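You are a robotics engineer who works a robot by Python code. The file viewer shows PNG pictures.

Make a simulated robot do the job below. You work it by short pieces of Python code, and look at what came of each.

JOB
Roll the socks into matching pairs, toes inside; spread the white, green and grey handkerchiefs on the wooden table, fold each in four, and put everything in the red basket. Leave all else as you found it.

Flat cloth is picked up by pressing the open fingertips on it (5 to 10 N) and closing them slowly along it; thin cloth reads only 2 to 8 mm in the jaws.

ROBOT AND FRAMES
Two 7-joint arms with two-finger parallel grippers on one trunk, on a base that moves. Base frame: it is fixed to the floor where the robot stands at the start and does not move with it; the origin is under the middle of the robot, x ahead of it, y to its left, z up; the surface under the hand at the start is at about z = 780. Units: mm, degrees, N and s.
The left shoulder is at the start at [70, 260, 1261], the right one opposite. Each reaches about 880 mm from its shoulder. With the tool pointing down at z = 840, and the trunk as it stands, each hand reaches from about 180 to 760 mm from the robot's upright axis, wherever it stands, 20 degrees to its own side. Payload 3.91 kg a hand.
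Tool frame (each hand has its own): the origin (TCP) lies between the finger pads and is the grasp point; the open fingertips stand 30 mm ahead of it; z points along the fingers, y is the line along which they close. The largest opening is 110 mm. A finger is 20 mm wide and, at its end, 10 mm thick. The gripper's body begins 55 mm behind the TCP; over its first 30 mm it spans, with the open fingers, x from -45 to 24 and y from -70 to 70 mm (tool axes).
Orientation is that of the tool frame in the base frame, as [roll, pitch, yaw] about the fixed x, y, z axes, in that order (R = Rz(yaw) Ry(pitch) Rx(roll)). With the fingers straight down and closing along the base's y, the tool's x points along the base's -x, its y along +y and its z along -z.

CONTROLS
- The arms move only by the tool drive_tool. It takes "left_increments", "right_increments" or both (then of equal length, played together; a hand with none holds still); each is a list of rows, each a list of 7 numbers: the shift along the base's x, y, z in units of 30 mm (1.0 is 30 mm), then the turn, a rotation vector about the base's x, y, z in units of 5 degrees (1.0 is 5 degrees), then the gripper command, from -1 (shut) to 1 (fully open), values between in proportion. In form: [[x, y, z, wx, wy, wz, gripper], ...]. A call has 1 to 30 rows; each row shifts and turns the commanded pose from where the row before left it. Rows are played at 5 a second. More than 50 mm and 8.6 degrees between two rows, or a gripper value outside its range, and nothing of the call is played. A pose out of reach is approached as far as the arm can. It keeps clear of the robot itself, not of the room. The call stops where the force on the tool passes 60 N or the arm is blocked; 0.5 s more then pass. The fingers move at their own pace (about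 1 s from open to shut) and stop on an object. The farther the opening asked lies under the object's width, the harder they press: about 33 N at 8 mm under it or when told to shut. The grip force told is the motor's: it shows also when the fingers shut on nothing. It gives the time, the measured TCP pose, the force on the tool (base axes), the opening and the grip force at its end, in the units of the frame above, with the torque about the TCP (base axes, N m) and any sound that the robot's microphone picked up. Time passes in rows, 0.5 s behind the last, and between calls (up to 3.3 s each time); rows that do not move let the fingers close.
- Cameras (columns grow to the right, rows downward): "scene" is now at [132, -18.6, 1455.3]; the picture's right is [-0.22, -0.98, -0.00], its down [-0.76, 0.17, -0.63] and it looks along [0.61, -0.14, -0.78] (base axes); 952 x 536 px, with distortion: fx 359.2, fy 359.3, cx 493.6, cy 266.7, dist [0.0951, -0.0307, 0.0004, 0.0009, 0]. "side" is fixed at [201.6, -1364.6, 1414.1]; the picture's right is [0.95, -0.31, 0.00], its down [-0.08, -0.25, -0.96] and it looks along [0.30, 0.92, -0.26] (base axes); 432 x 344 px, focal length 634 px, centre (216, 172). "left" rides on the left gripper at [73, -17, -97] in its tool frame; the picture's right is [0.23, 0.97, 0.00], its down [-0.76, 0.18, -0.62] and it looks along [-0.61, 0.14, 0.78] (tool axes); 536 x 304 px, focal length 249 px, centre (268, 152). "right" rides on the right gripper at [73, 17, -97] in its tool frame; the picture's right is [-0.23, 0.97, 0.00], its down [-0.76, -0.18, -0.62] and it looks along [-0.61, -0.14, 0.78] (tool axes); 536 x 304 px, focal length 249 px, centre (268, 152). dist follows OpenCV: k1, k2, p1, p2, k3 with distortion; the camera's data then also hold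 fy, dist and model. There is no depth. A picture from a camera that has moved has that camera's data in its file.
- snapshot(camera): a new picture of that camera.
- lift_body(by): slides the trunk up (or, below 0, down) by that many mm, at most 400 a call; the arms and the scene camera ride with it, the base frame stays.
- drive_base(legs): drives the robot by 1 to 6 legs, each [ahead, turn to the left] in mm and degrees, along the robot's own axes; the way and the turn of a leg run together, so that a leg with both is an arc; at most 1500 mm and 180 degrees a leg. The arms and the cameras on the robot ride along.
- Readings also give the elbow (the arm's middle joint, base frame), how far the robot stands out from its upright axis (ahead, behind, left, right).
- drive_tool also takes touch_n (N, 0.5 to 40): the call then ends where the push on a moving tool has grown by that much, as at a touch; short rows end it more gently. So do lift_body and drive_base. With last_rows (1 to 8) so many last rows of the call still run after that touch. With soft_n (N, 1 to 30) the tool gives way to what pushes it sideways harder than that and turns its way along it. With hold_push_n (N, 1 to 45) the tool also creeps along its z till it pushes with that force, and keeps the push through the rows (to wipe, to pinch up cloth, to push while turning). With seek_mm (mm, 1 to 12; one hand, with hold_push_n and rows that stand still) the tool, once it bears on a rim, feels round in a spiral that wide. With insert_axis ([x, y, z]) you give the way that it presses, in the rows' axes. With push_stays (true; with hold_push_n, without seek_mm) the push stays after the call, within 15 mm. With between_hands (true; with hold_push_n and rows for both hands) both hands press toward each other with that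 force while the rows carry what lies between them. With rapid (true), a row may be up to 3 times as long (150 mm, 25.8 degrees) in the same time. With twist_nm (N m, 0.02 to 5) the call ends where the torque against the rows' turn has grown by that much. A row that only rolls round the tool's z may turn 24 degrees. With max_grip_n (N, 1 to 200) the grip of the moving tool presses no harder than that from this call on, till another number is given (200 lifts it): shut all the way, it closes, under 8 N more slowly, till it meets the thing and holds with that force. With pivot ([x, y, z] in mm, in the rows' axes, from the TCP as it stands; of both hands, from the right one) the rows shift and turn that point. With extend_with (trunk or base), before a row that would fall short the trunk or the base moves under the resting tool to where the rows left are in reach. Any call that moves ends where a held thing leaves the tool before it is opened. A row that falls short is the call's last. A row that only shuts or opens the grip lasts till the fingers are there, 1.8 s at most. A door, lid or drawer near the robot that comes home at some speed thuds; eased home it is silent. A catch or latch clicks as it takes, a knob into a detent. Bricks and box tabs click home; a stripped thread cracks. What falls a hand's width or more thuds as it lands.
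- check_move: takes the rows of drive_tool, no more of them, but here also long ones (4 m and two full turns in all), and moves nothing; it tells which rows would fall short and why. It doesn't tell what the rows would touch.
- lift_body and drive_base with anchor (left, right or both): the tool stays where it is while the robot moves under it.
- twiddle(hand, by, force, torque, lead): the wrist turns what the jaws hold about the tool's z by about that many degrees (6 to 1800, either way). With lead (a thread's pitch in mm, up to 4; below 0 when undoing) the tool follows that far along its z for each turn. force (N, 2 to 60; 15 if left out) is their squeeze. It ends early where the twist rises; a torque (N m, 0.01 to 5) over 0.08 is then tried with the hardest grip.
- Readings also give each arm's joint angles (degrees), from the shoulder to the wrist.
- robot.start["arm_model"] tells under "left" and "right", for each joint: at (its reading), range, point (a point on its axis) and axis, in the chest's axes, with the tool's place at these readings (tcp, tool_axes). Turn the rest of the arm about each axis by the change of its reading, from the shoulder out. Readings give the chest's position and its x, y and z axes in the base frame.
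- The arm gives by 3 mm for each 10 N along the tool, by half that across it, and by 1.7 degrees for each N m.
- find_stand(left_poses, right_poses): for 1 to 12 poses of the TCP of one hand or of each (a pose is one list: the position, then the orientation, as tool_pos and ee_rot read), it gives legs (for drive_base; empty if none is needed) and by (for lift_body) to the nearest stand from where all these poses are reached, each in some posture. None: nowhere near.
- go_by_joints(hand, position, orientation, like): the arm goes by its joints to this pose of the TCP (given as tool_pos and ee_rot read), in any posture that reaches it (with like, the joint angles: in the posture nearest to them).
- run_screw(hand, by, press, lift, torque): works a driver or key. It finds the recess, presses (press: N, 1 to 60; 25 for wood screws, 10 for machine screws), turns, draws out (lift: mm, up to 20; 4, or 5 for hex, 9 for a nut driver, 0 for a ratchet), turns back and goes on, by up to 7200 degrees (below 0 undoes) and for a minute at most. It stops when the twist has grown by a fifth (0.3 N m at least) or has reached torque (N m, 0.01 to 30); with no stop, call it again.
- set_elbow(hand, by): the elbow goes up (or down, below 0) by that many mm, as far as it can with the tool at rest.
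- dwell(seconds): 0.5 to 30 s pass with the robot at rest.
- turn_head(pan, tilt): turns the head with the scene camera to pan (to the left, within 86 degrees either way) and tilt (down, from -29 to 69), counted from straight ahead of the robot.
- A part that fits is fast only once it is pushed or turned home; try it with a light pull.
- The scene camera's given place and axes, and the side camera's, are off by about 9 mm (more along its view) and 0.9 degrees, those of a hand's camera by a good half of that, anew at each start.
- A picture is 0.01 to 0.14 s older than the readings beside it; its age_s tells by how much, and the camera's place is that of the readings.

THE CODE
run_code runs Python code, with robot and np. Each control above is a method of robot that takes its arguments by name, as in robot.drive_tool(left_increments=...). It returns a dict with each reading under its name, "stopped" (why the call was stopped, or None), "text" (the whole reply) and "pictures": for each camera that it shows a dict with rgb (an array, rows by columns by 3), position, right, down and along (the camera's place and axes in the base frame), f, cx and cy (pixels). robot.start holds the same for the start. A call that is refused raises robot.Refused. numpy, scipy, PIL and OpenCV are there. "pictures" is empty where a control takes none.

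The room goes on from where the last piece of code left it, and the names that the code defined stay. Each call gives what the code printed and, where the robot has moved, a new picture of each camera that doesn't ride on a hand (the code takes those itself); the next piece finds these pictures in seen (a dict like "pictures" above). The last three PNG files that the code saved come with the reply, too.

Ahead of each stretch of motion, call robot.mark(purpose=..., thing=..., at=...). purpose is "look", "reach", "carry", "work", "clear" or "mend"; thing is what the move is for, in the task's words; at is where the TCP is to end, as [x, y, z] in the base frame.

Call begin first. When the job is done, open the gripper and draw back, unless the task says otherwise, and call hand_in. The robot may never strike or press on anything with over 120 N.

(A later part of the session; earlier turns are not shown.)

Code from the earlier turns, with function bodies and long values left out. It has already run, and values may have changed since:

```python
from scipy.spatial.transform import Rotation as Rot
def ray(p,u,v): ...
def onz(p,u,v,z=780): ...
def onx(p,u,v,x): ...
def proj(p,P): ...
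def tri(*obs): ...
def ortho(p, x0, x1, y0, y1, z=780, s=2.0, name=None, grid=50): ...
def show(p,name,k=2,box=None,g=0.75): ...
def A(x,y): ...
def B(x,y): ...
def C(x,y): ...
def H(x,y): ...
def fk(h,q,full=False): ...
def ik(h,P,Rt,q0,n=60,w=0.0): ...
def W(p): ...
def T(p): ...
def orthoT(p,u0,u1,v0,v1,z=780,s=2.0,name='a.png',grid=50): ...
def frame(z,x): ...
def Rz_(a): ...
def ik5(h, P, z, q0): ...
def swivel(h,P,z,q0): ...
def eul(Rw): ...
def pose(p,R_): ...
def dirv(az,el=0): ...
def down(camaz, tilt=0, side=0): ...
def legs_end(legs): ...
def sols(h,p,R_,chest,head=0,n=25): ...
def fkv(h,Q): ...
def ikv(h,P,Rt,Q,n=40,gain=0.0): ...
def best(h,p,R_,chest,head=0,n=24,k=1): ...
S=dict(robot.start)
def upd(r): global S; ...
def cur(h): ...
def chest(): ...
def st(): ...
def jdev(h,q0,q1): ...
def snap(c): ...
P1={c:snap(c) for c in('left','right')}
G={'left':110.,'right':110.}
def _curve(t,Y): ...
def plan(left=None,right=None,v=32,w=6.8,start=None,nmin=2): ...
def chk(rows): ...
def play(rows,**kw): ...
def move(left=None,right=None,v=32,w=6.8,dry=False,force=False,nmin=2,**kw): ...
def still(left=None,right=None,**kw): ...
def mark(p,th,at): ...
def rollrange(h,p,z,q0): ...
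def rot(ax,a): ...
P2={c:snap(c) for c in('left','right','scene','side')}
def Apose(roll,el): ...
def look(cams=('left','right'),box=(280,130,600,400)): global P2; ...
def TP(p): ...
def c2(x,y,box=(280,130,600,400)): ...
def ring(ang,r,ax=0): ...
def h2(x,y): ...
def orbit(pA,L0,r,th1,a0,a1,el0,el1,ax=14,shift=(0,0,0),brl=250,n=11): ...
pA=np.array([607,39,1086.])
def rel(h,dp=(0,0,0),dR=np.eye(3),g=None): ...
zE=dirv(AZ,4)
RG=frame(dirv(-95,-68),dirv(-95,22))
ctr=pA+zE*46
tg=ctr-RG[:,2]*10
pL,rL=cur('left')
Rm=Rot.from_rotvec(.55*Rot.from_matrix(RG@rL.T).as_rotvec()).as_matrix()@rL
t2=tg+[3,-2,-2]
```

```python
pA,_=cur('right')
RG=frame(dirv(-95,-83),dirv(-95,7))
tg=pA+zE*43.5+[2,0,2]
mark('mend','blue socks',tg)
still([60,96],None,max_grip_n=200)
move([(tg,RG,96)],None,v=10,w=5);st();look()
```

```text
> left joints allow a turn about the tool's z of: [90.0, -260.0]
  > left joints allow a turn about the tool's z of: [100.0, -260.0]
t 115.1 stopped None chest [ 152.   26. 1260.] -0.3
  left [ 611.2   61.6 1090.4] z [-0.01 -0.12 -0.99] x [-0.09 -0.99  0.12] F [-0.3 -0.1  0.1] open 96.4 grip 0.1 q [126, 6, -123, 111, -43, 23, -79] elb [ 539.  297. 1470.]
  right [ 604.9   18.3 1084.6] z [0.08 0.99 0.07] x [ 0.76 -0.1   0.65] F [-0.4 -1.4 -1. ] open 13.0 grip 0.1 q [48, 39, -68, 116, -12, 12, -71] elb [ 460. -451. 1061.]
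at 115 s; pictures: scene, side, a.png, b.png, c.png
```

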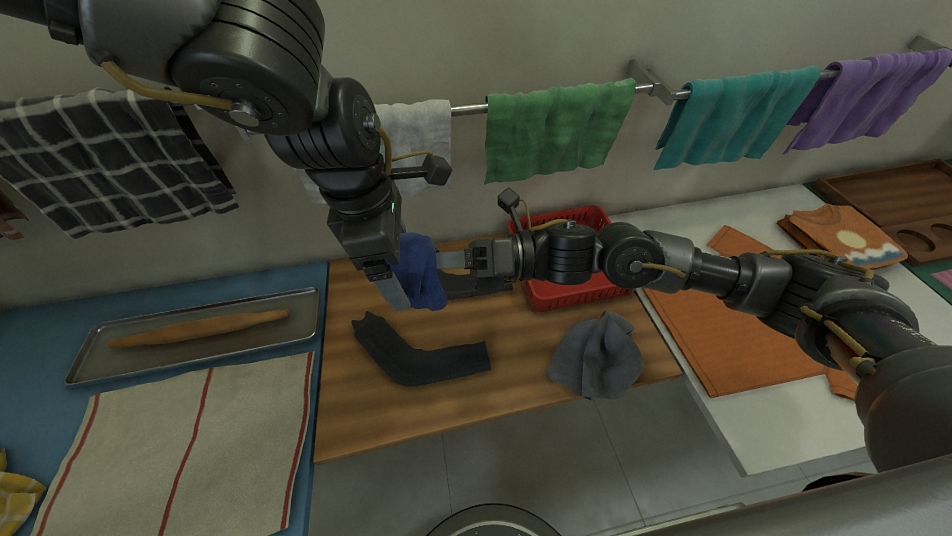

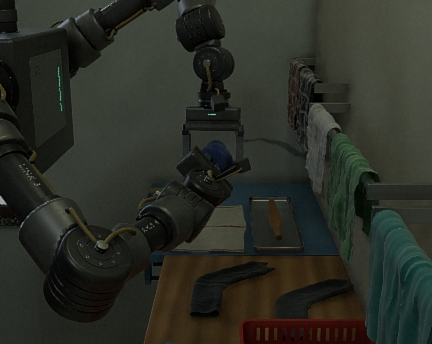

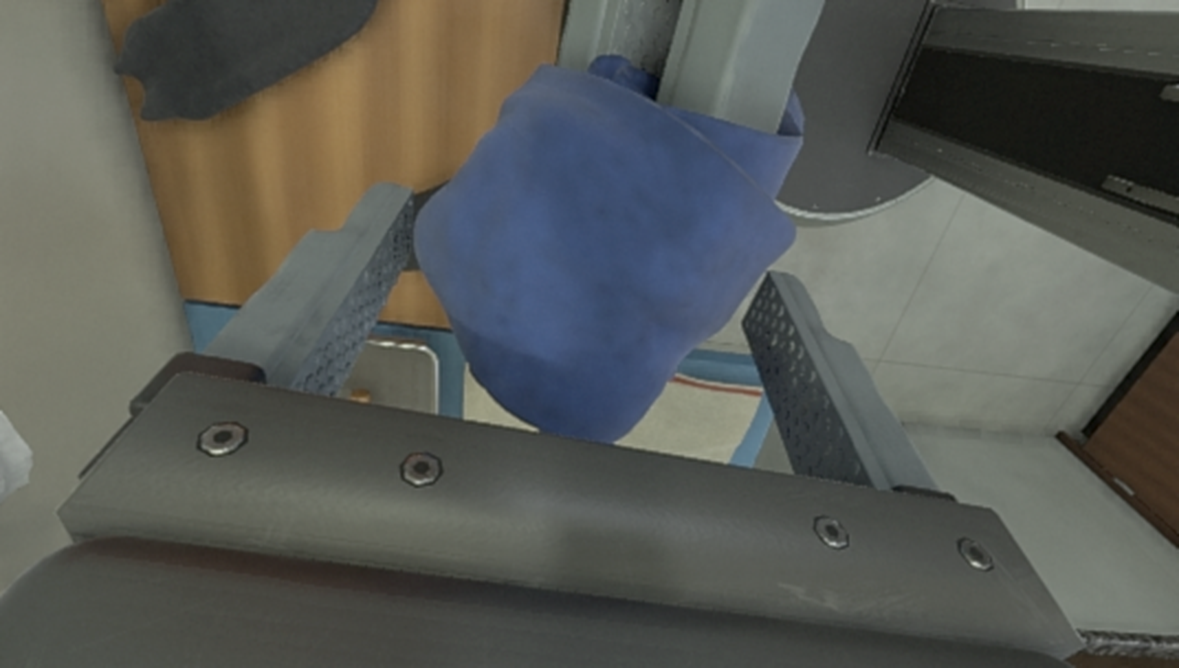

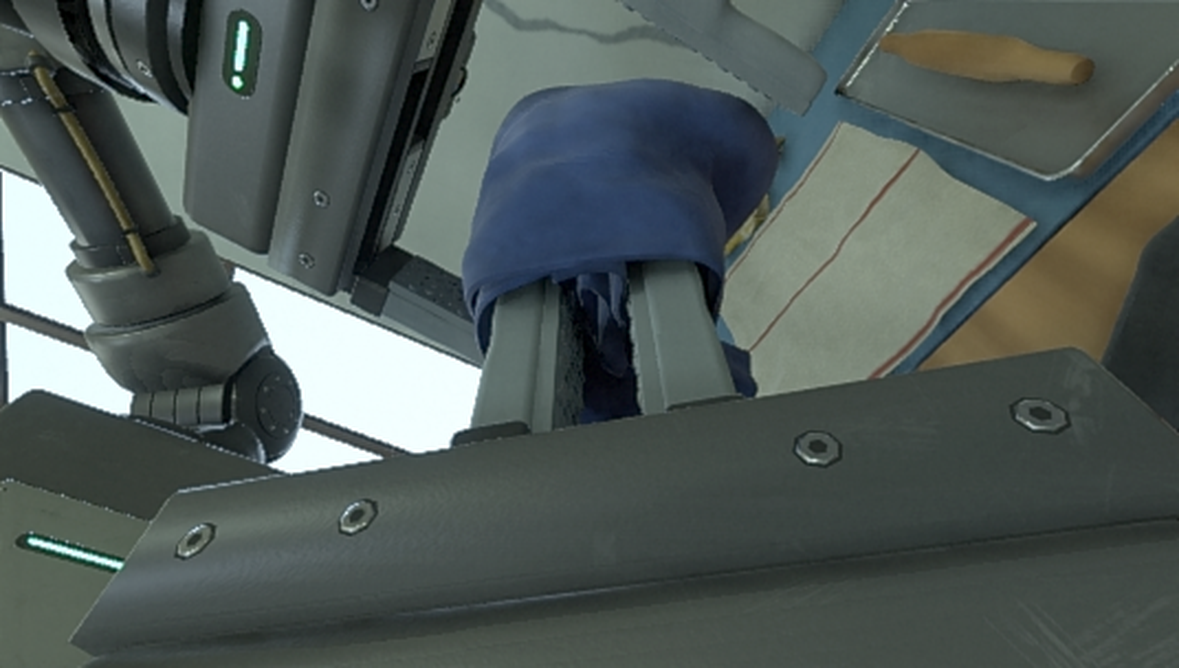

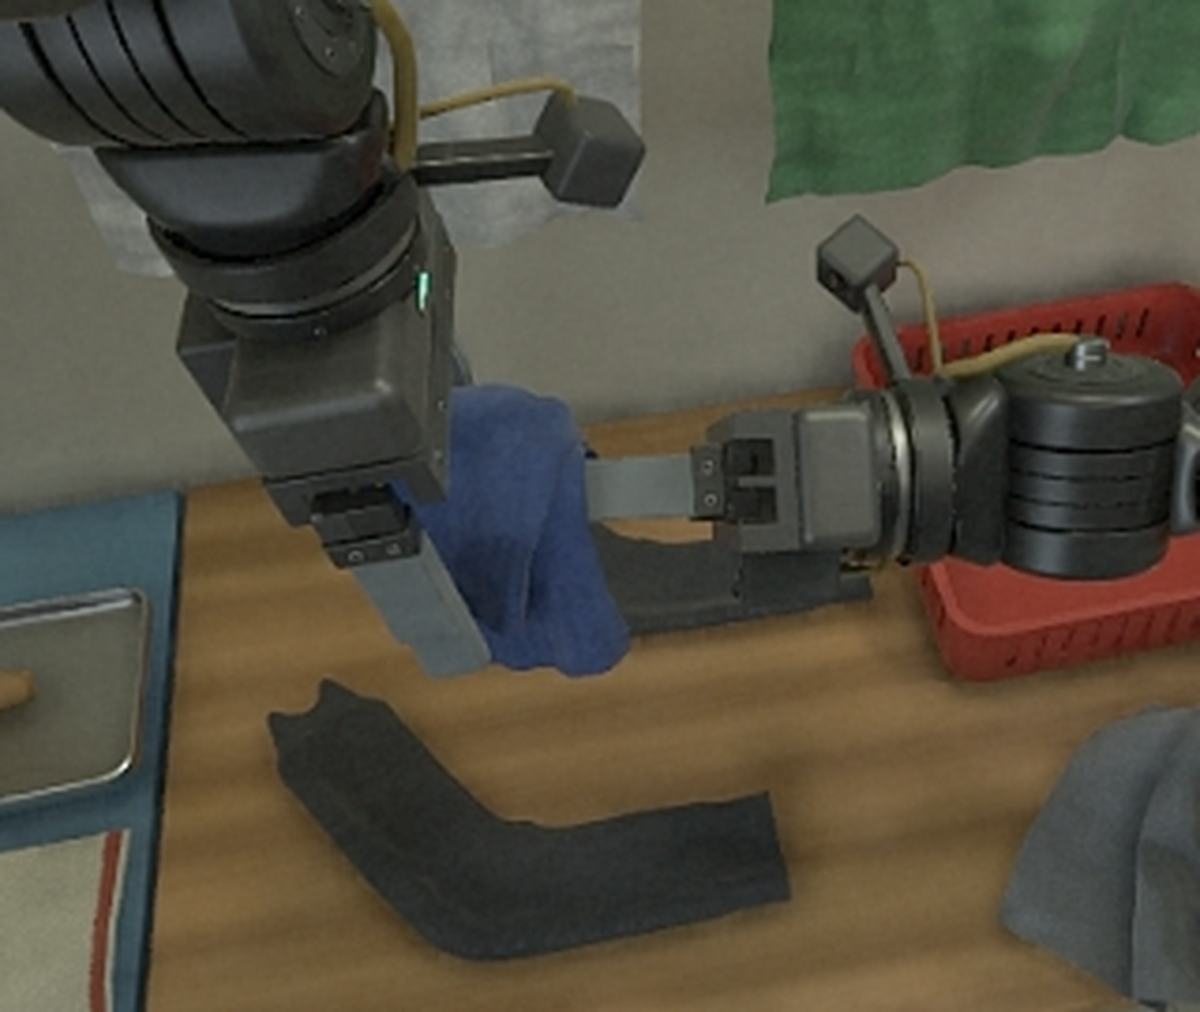

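```python
mark('mend','blue socks',tg)
still([70,50,30,0,0],None);st()
if S['left_opening']<26:
    mark('clear','blue socks',pA-zE*20)
    move(None,[rel('right',-zE*20)],v=5);st()
look()
```

```text
> left joints allow a turn about the tool's z of: [100.0, -260.0]
t 118.5 stopped None chest [ 152.   26. 1260.] -0.3
  left [ 610.1   64.4 1089.2] z [-0.01 -0.12 -0.99] x [-0.08 -0.99  0.12] F [-3.4  8.1  0. ] open 14.3 grip 27.3 q [126, 6, -123, 111, -44, 23, -79] elb [ 540.  298. 1469.]
  right [ 606.7   15.8 1085.1] z [0.09 0.99 0.06] x [ 0.75 -0.11  0.65] F [ 2.4 -9.4 -0.3] open 13.0 grip 2.3 q [48, 39, -68, 116, -12, 12, -71] elb [ 459. -453. 1062.]
STOPPED stopped in row 4 (right hand): the held thing left the tool; the commanded pose is now the measured one
  > right joints allow a turn about the tool's z of: [250.0, -100.0]
  > stopped in row 4 (right hand): the held thing left the tool; the commanded pose is now the measured one
t 119.8 stopped stopped in row 4 (right hand): the held thing left the tool; the commanded pose is now the measured one chest [ 152.   26. 1260.] -0.3
  left [ 611.2   62.1 1089.8] z [-0.01 -0.12 -0.99] x [-0.09 -0.99  0.12] F [-0.5 -1.   0.1] open 10.8 grip 32.6 q [126, 6, -123, 111, -44, 23, -79] elb [ 540.  298. 1469.]
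  right [ 6.0310e+02 -7.0000e-01  1.0833e+03] z [0.08 0.99 0.07] x [ 0.76 -0.1   0.65] F [-0.1 -0.1 -0.3] open 12.4 grip 0.2 q [48, 42, -67, 117, -12, 15, -71] elb [ 449. -467. 1066.]
at 120 s; pictures: scene, side, a.png, b.png, c.png
```

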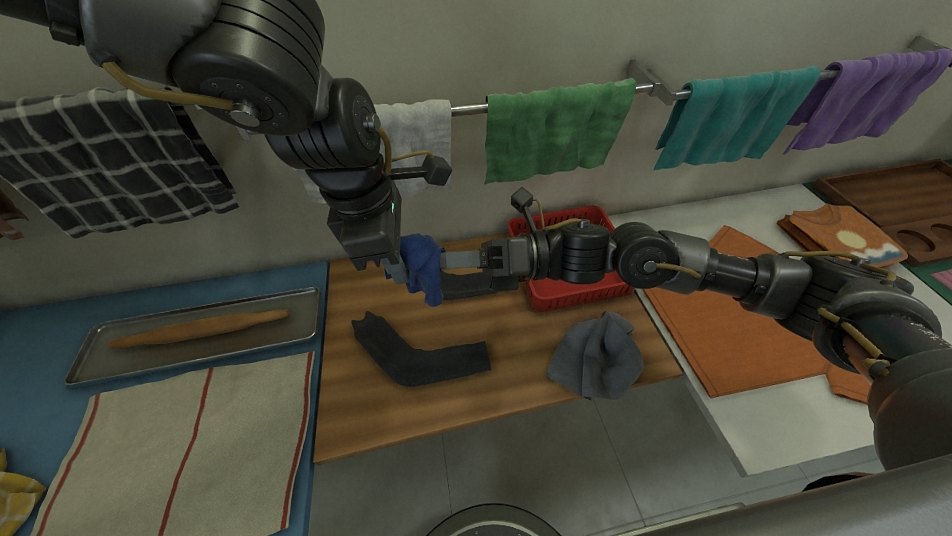

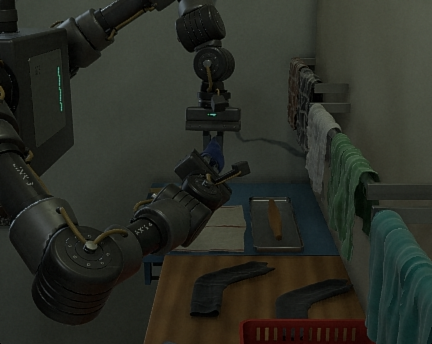

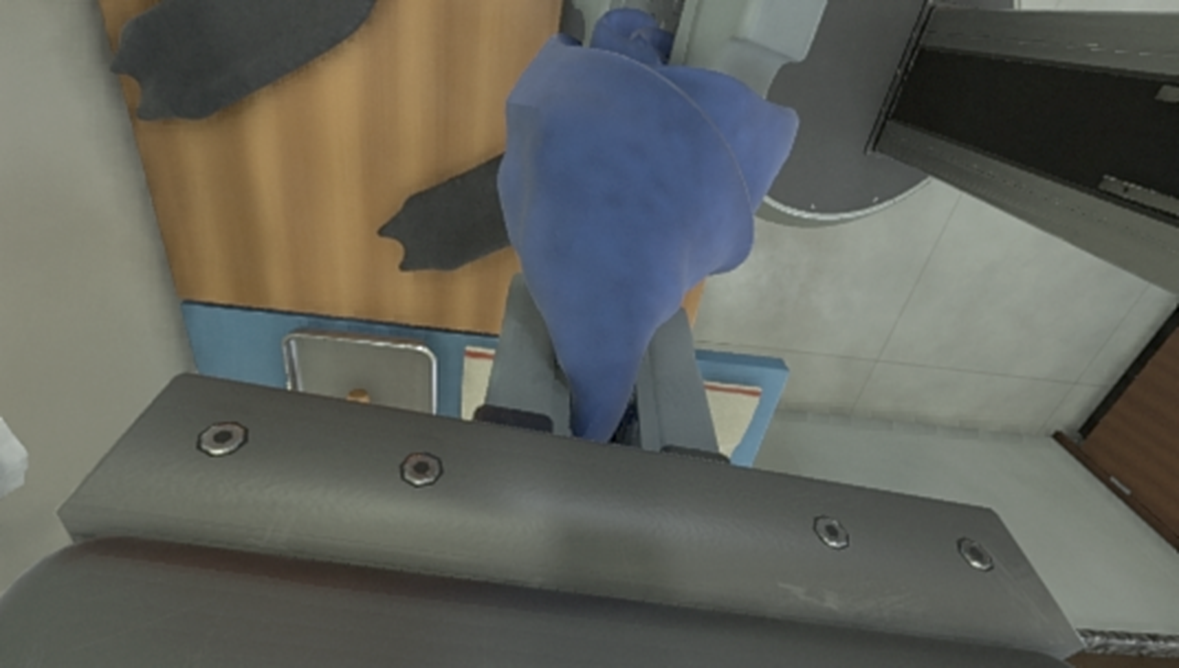

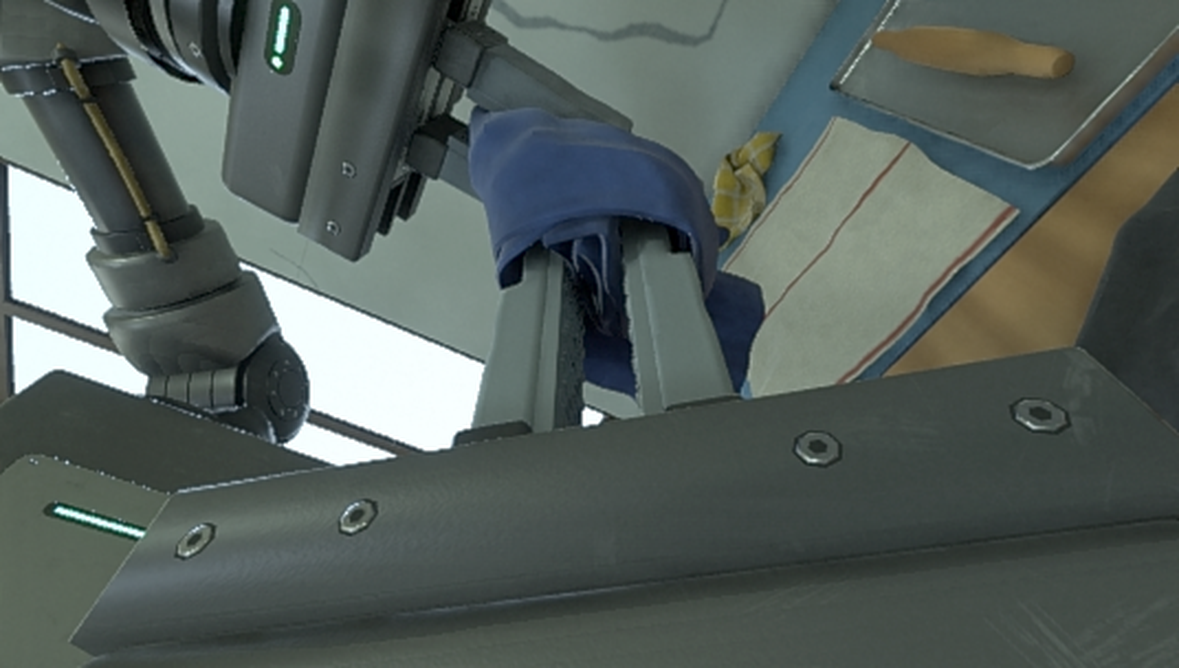

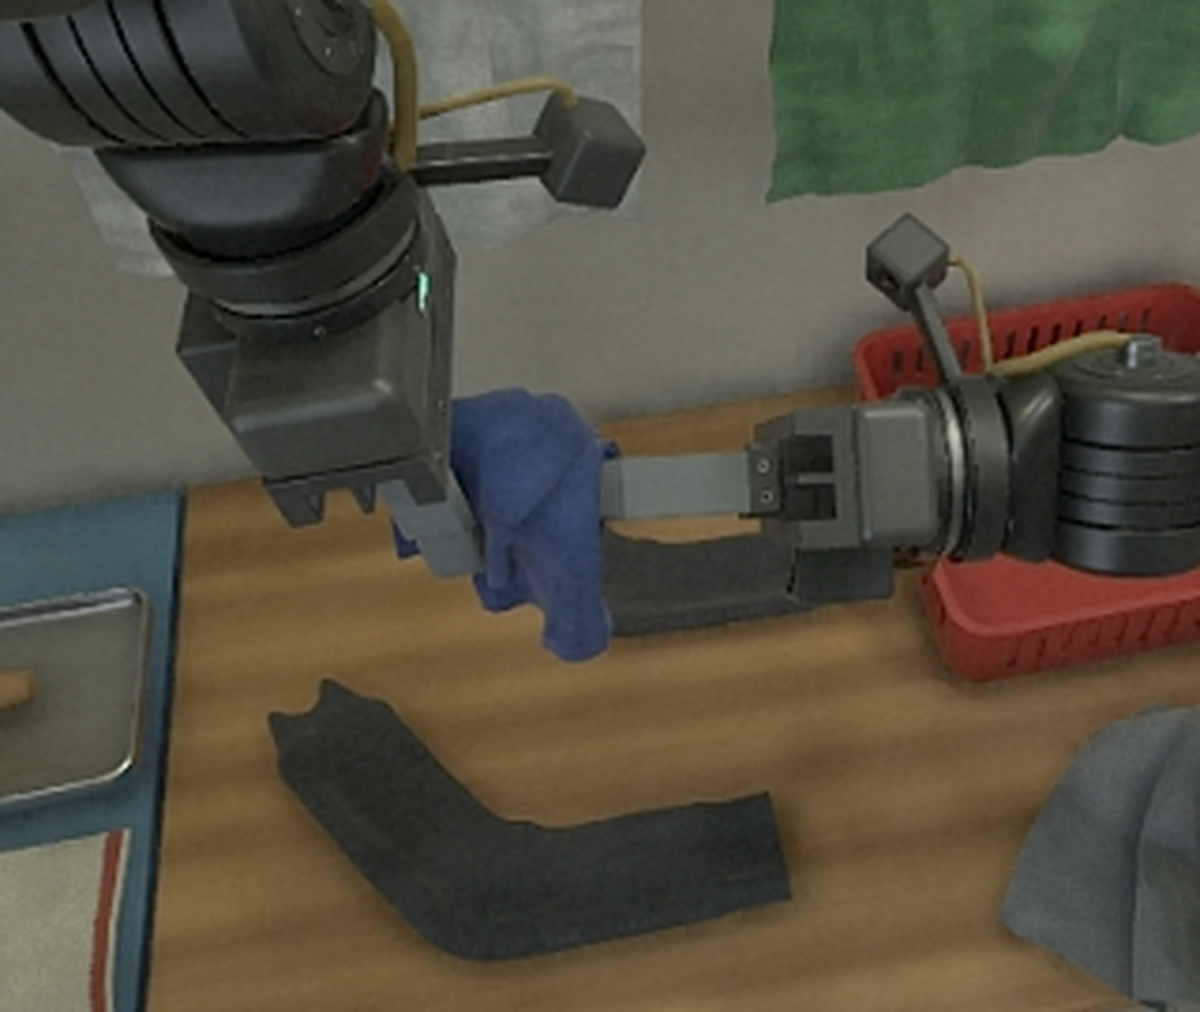

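```python
G['right']=12.5
mark('clear','blue socks',pA-zE*110)
p,r=cur('right')
move(None,[(p-zE*25,r,12.5)],v=8)
move(None,[(p-zE*85+[0,0,5],r,20)],v=24);st();look(('side','right'))
```

```text
> right joints allow a turn about the tool's z of: [250.0, -100.0]
  > right joints allow a turn about the tool's z of: [240.0, -100.0]
t 122.1 stopped None chest [ 152.   26. 1260.] -0.3
  left [ 611.1   62.4 1089.9] z [-0.01 -0.12 -0.99] x [-0.09 -0.99  0.12] F [-0.3 -0.1  0. ] open 10.8 grip 32.7 q [126, 6, -123, 111, -44, 23, -79] elb [ 540.  298. 1469.]
  right [ 595.1  -85.8 1082.4] z [0.08 0.99 0.06] x [ 0.76 -0.1   0.65] F [-0.5 -1.3 -0.7] open 20.1 grip 0.2 q [44, 54, -64, 119, -11, 26, -70] elb [ 399. -526. 1095.]
at 122 s; pictures: scene, side, a.png, b.png, c.png
```

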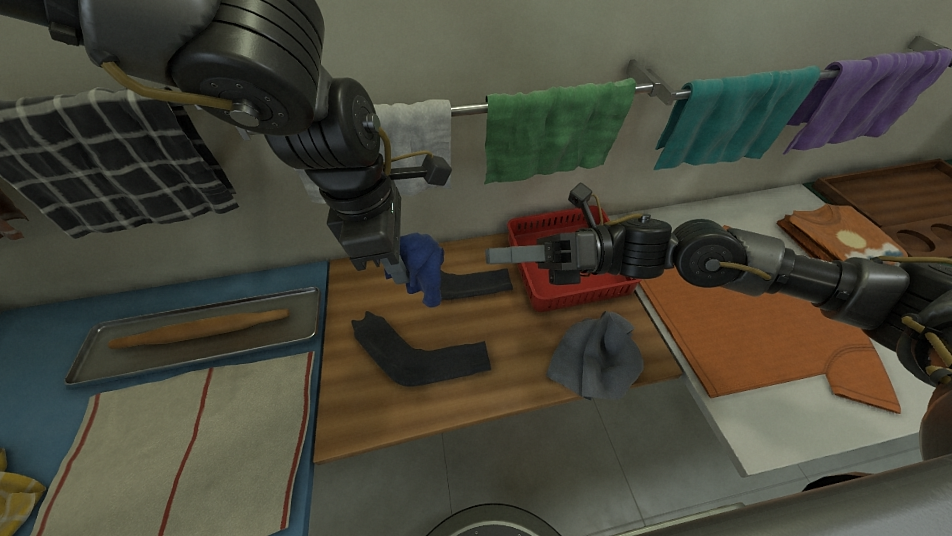

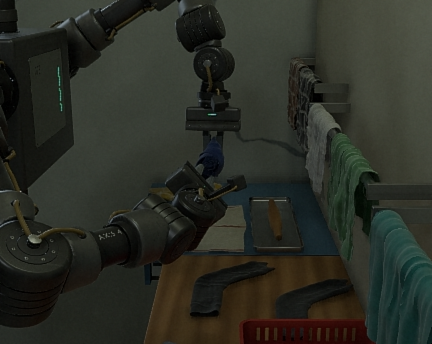

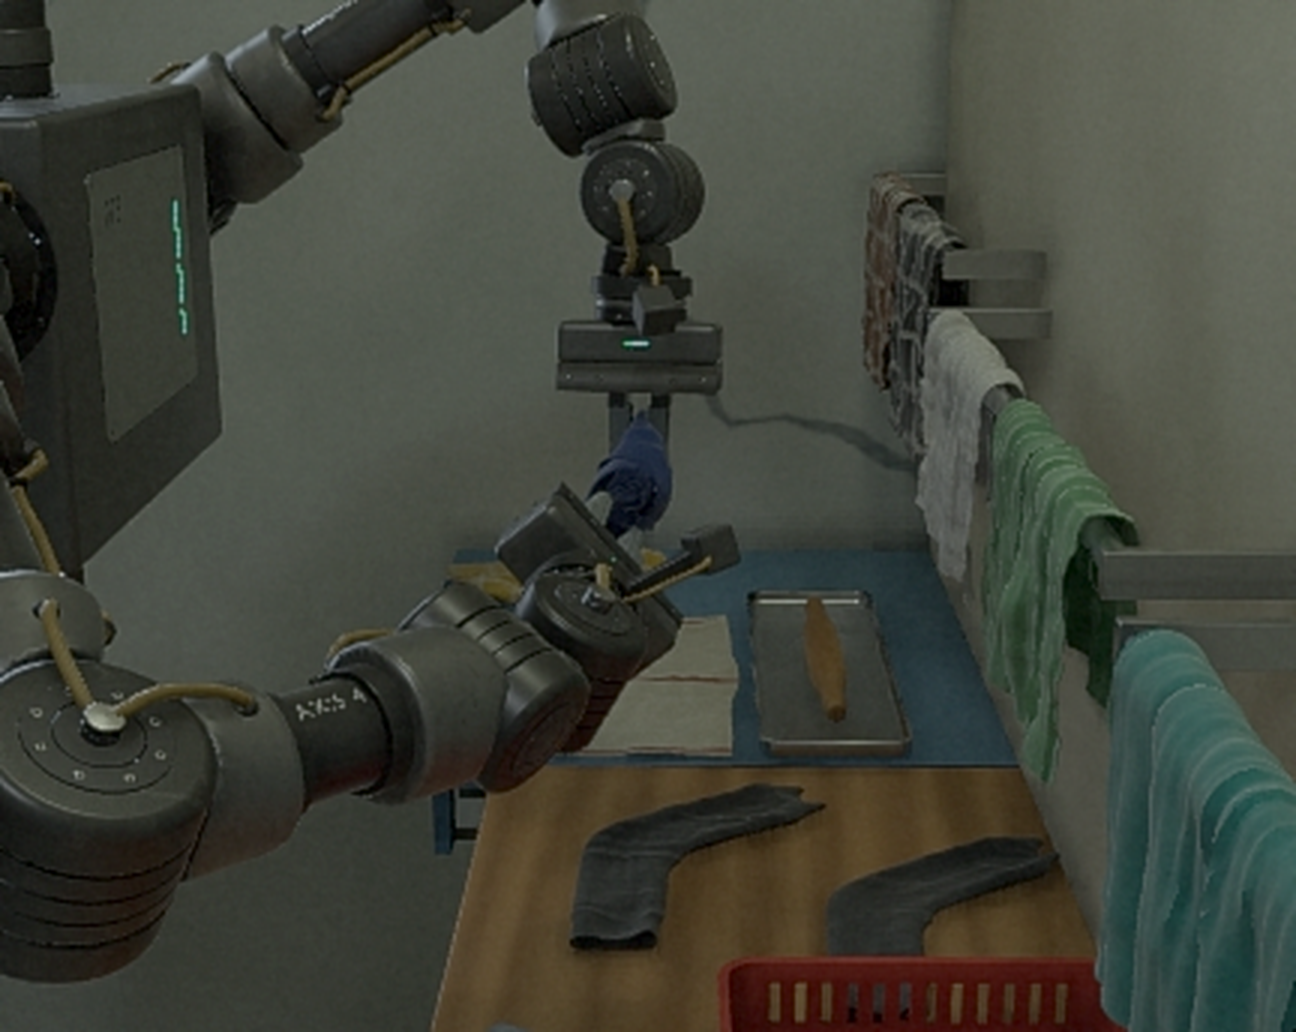

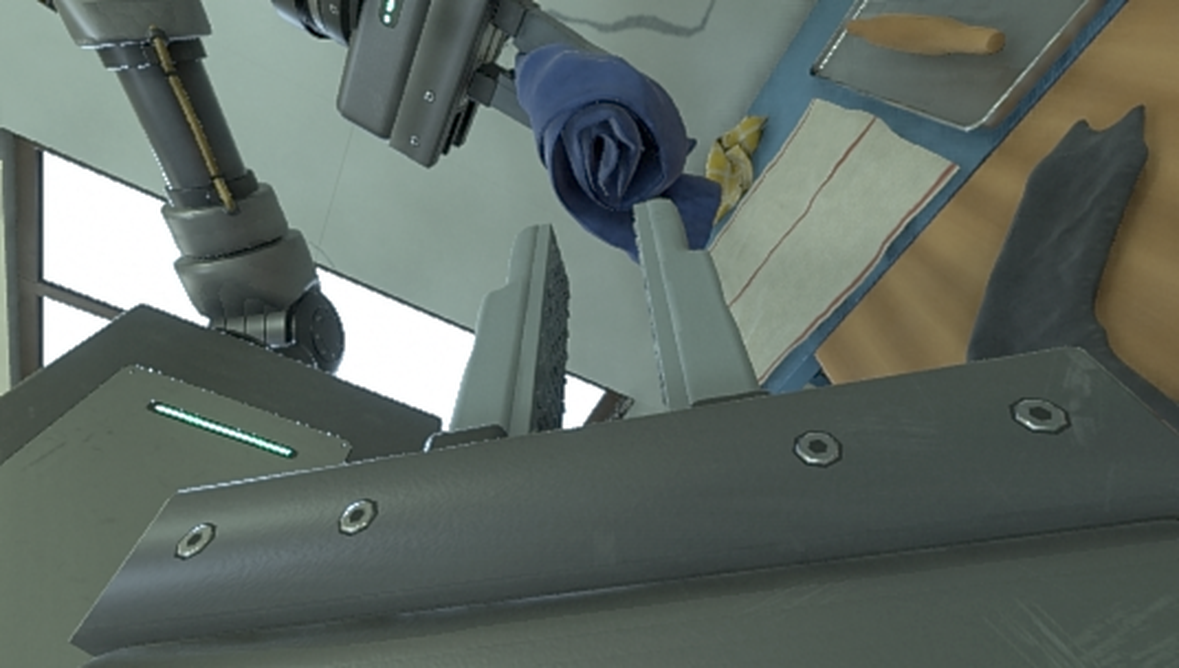

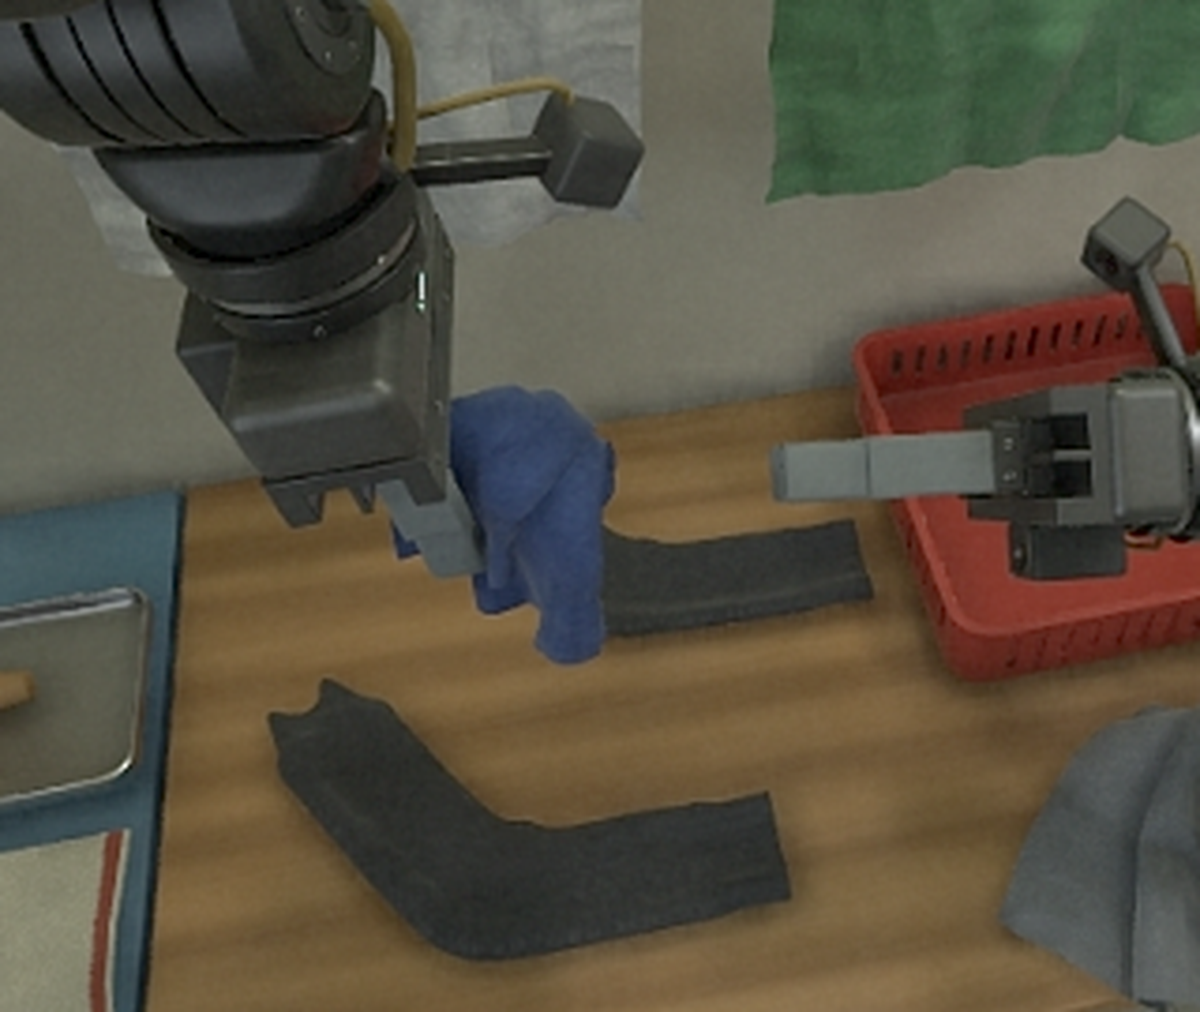

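```python
show(P2['right'],'a.png',8,(220,10,340,130))
chs,hd=chest()
RP=rot([0,1,0],-6)@frame(dirv(-92,-78),dirv(-92,12))
print(RP.round(2))
for ah,tn in[(0,-35),(0,-42),(40,-36),(60,-40)]:
    c=chs+ah*dirv(tn/2)
    print(ah,tn,[best('left',p,RP,c,tn) for p in[(717,-322,815),(750,-322,880),(717,-215,815)]])
```

```text
[[-0.06 -0.99  0.1 ]
 [-0.98  0.03 -0.21]
 [ 0.2  -0.1  -0.97]]
0 -35 [(18, [64, -4, -58, 29, -63, -38, -136]), (18, [82, -4, -107, 36, -61, 6, -103]), (32, [80, 15, -113, 74, -51, -9, -88])]
0 -42 [(29, [77, 8, -108, 55, -54, -5, -92]), (29, [87, 10, -115, 58, -55, 4, -88]), (30, [78, 26, -110, 83, -53, -15, -86])]
40 -36 [(24, [74, 2, -100, 54, -60, -12, -96]), (25, [85, 3, -111, 59, -58, 1, -88]), (29, [79, 18, -110, 85, -54, -16, -83])]
60 -40 [(28, [78, 8, -109, 69, -55, -12, -82]), (27, [87, 10, -113, 72, -56, -4, -79]), (29, [79, 24, -112, 94, -54, -21, -76])]
at 122 s; pictures: a.png
```

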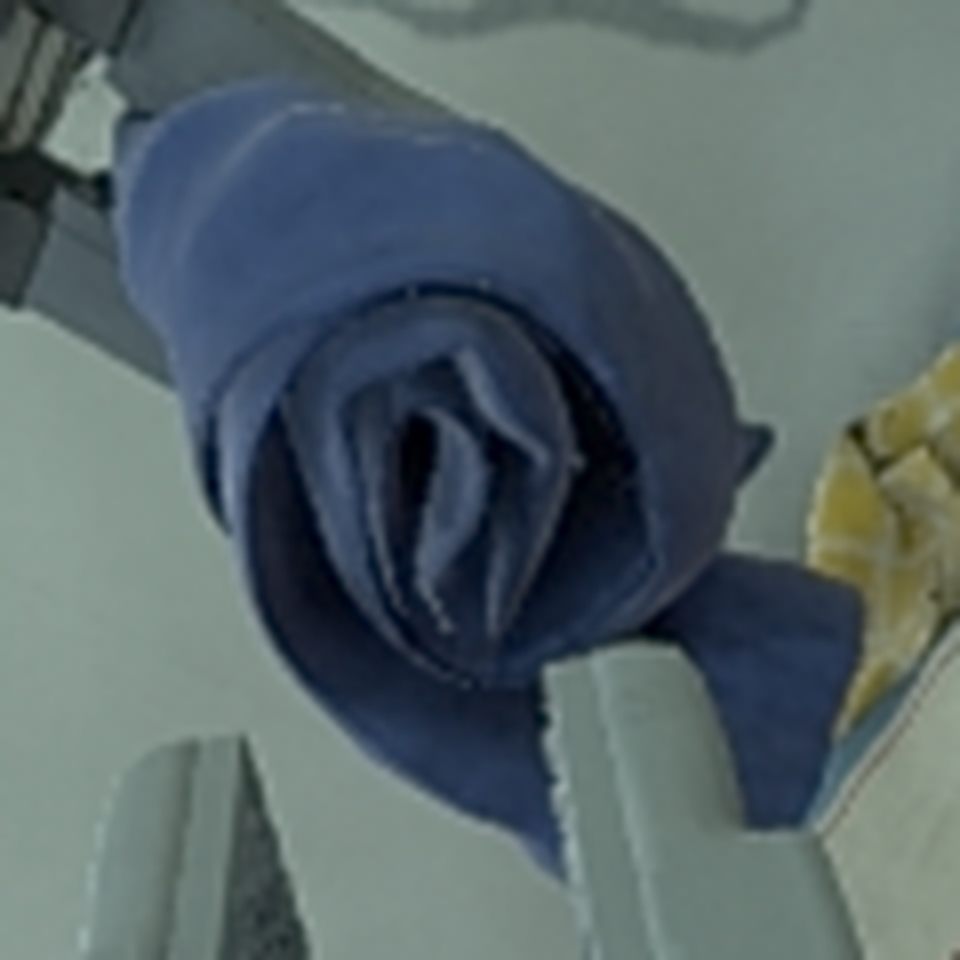

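```python
mark('carry','blue socks',(752,-322,880))
upd(robot.drive_base(legs=[[0,-42]]));st()
move([((700,-305,990),RP,0),((752,-322,885),RP,0)],None,v=28);st();look(('side','left'),(350,100,750,440))
```

```text
t 124.6 stopped None chest [ 152.   26. 1260.] -42.4
  left [ 516.8 -254.7 1089.6] z [-0.09 -0.08 -0.99] x [-0.73 -0.68  0.12] F [-0.   0.3  0.2] open 10.8 grip 33.3 q [126, 6, -123, 111, -44, 23, -79] elb [ 622.  -33. 1469.]
  right [ 407.1 -354.1 1082.5] z [0.73 0.68 0.06] x [ 0.49 -0.58  0.65] F [-1.3 -0.7 -0.9] open 20.1 grip 0.2 q [44, 54, -64, 118, -11, 26, -70] elb [ -34. -549. 1095.]
  > left joints allow a turn about the tool's z of: [100.0, -360.0]
t 127.6 stopped None chest [ 152.   26. 1261.] -42.4
  left [ 751.7 -321.7  884.8] z [ 0.1  -0.21 -0.97] x [-0.06 -0.98  0.2 ] F [-0.5 -0.1  0.1] open 10.8 grip 33.0 q [92, 8, -128, 62, -45, 10, -79] elb [ 680.  -60. 1254.]
  right [ 407.1 -354.3 1082.5] z [0.73 0.69 0.07] x [ 0.49 -0.58  0.65] F [-1.2 -0.9 -0.5] open 20.1 grip 0.1 q [44, 54, -64, 118, -11, 26, -70] elb [ -33. -549. 1095.]
at 128 s; pictures: scene, side, a.png, b.png, c.png
```

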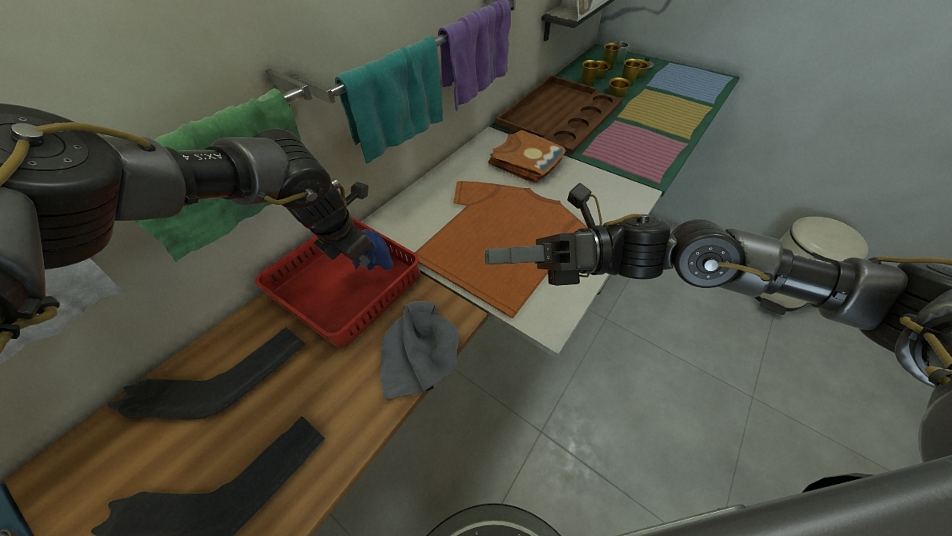

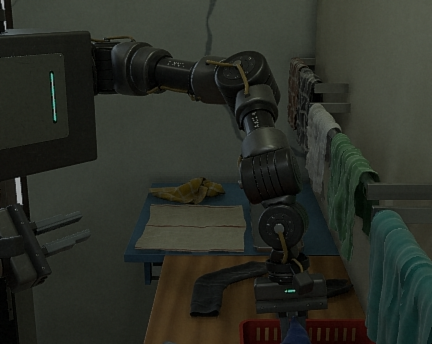

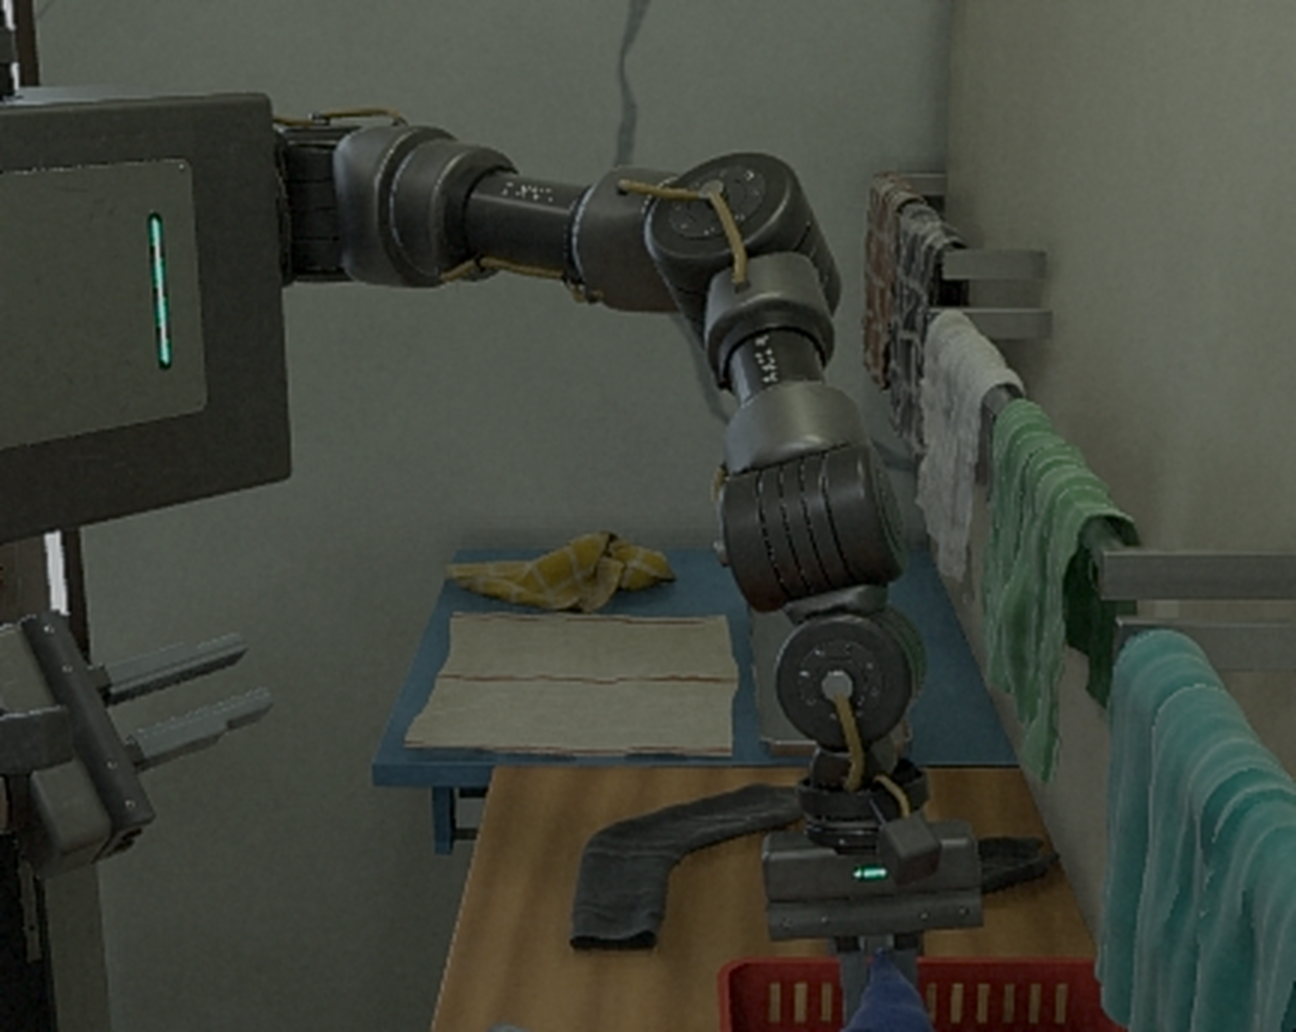

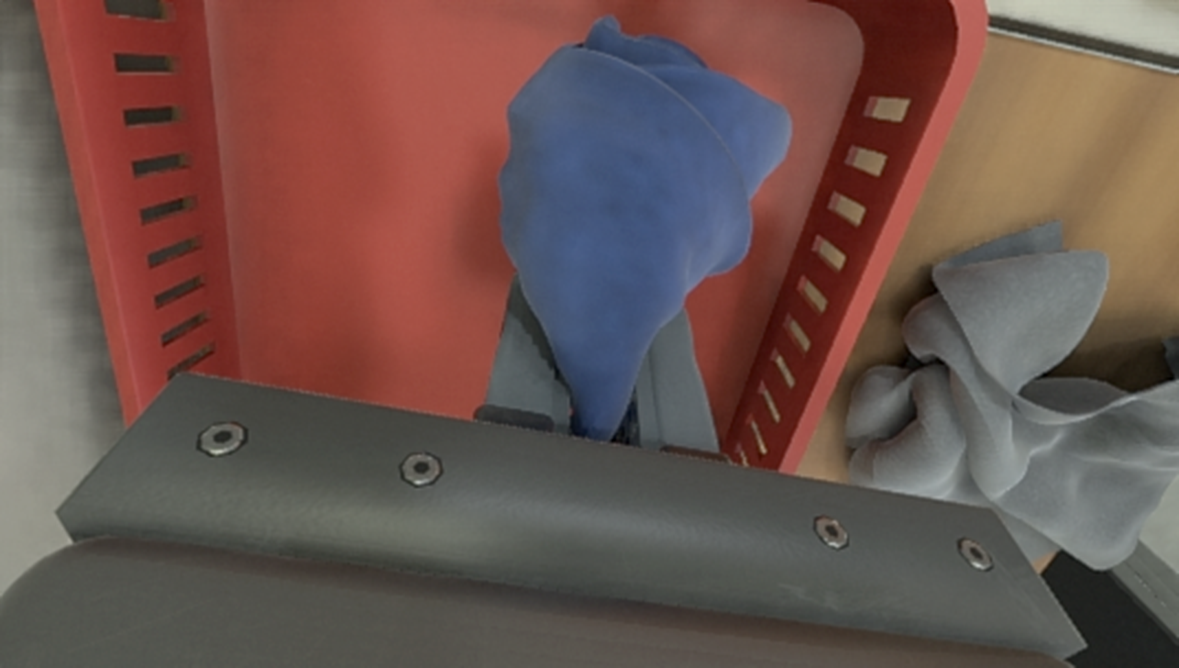

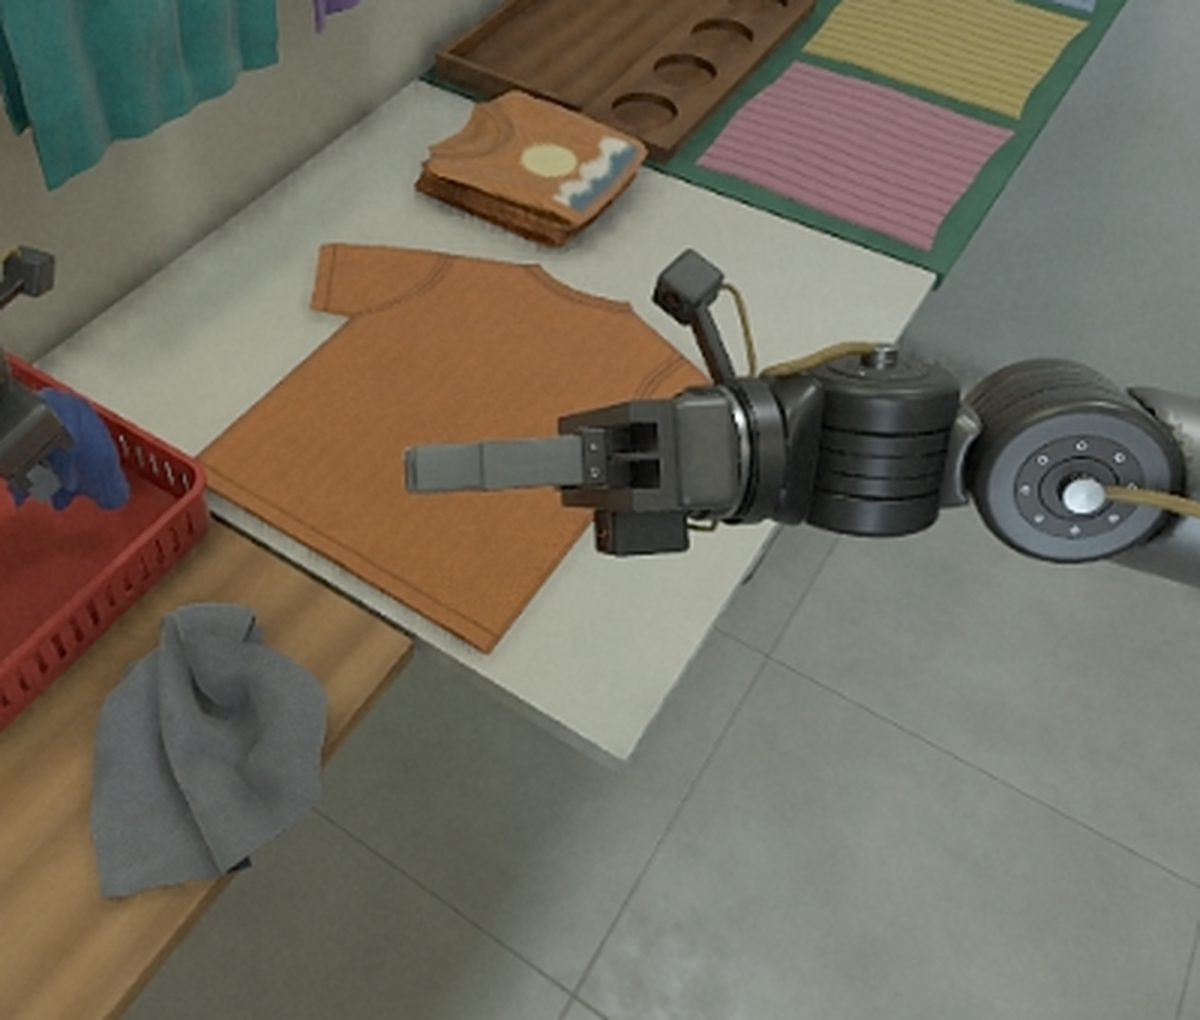

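```python
Pb=dict(P2)
lc=TP(P2['left']);sc=TP(P2['scene']);sd=TP(P2['side'])
for xy in[(862,60),(790,270),(725,445),(820,5),(210,20),(240,360)]:print('floor',xy,onz(lc,*h2(*xy),783).round())
for z in(845,855):
  for xy in[(985,50),(800,470),(950,60)]:print('rim',z,xy,onz(lc,*h2(*xy),z).round())
print(tri((sd,*C(722,965)),(sc,335,337)),tri((TP(P1['scene']),531,300),(sc,335,337)))
print('flap',tri((lc,*h2(790,125)),(sc,*c2(125,505,(350,100,750,440)))))
orthoT(P2['scene'],560,960,-460,-100,783,2.5,'a.png')
```

```text
floor (862, 60) [ 676. -393.  783.]
floor (790, 270) [ 675. -316.  783.]
floor (725, 445) [ 675. -227.  783.]
floor (820, 5) [ 696. -405.  783.]
floor (210, 20) [ 902. -363.  783.]
floor (240, 360) [ 904. -223.  783.]
rim 845 (985, 50) [ 672. -395.  845.]
rim 845 (800, 470) [ 670. -266.  845.]
rim 845 (950, 60) [ 679. -391.  845.]
rim 855 (985, 50) [ 677. -393.  855.]
rim 855 (800, 470) [ 676. -273.  855.]
rim 855 (950, 60) [ 684. -390.  855.]
(array([ 666.08988149, -172.0362487 ,  843.90841777]), [1.7, 1.7]) (array([ 716.75425729, -182.39913117,  760.3158499 ]), [5.4, 5.4])
flap (array([ 708.70257272, -363.09654366,  826.31844471]), [7.0, 7.0])
at 128 s; pictures: a.png
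```

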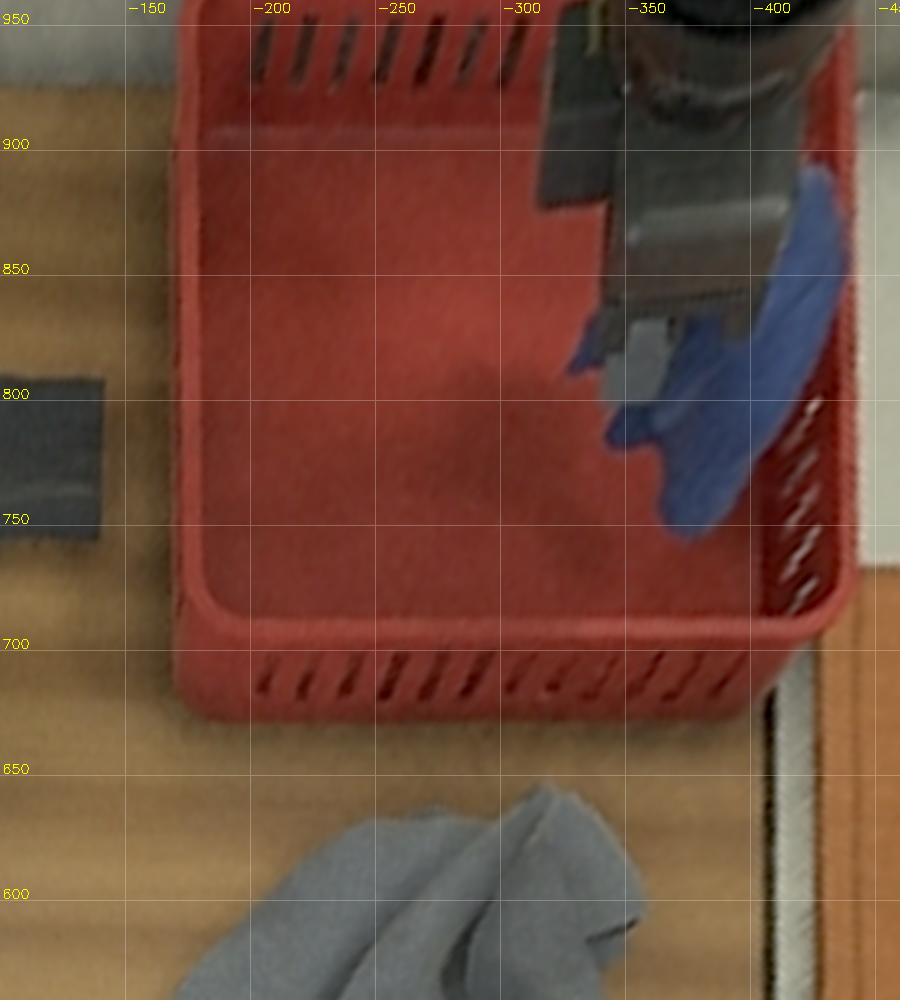

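```python
R0_=frame(dirv(-92,-80),dirv(-92,10))
def lean(a):return rot([0,1,0],-a)@R0_
mark('carry','blue socks',(718,-320,817))
move([((782,-320,862),lean(27),0),((778,-320,826),lean(27),0),((748,-320,821),lean(18),0),((718,-320,817),lean(8),0)],None,v=14,w=5);st();look(('right','left'),(250,170,470,370))
```

```text
> left joints allow a turn about the tool's z of: [100.0, -360.0]
t 130.5 stopped None chest [ 152.   26. 1261.] -42.4
  left [ 717.8 -320.9  818.6] z [ 0.14 -0.17 -0.98] x [-0.06 -0.98  0.17] F [-0.2  0.3  2.7] open 10.8 grip 33.2 q [81, 6, -118, 57, -52, -1, -85] elb [ 665.  -69. 1189.]
  right [ 406.7 -354.4 1082.6] z [0.73 0.69 0.07] x [ 0.49 -0.58  0.65] F [-1.4 -0.8 -0.6] open 20.1 grip 0.0 q [44, 54, -64, 118, -11, 26, -70] elb [ -33. -550. 1095.]
at 131 s; pictures: scene, side, a.png, b.png, c.png
```

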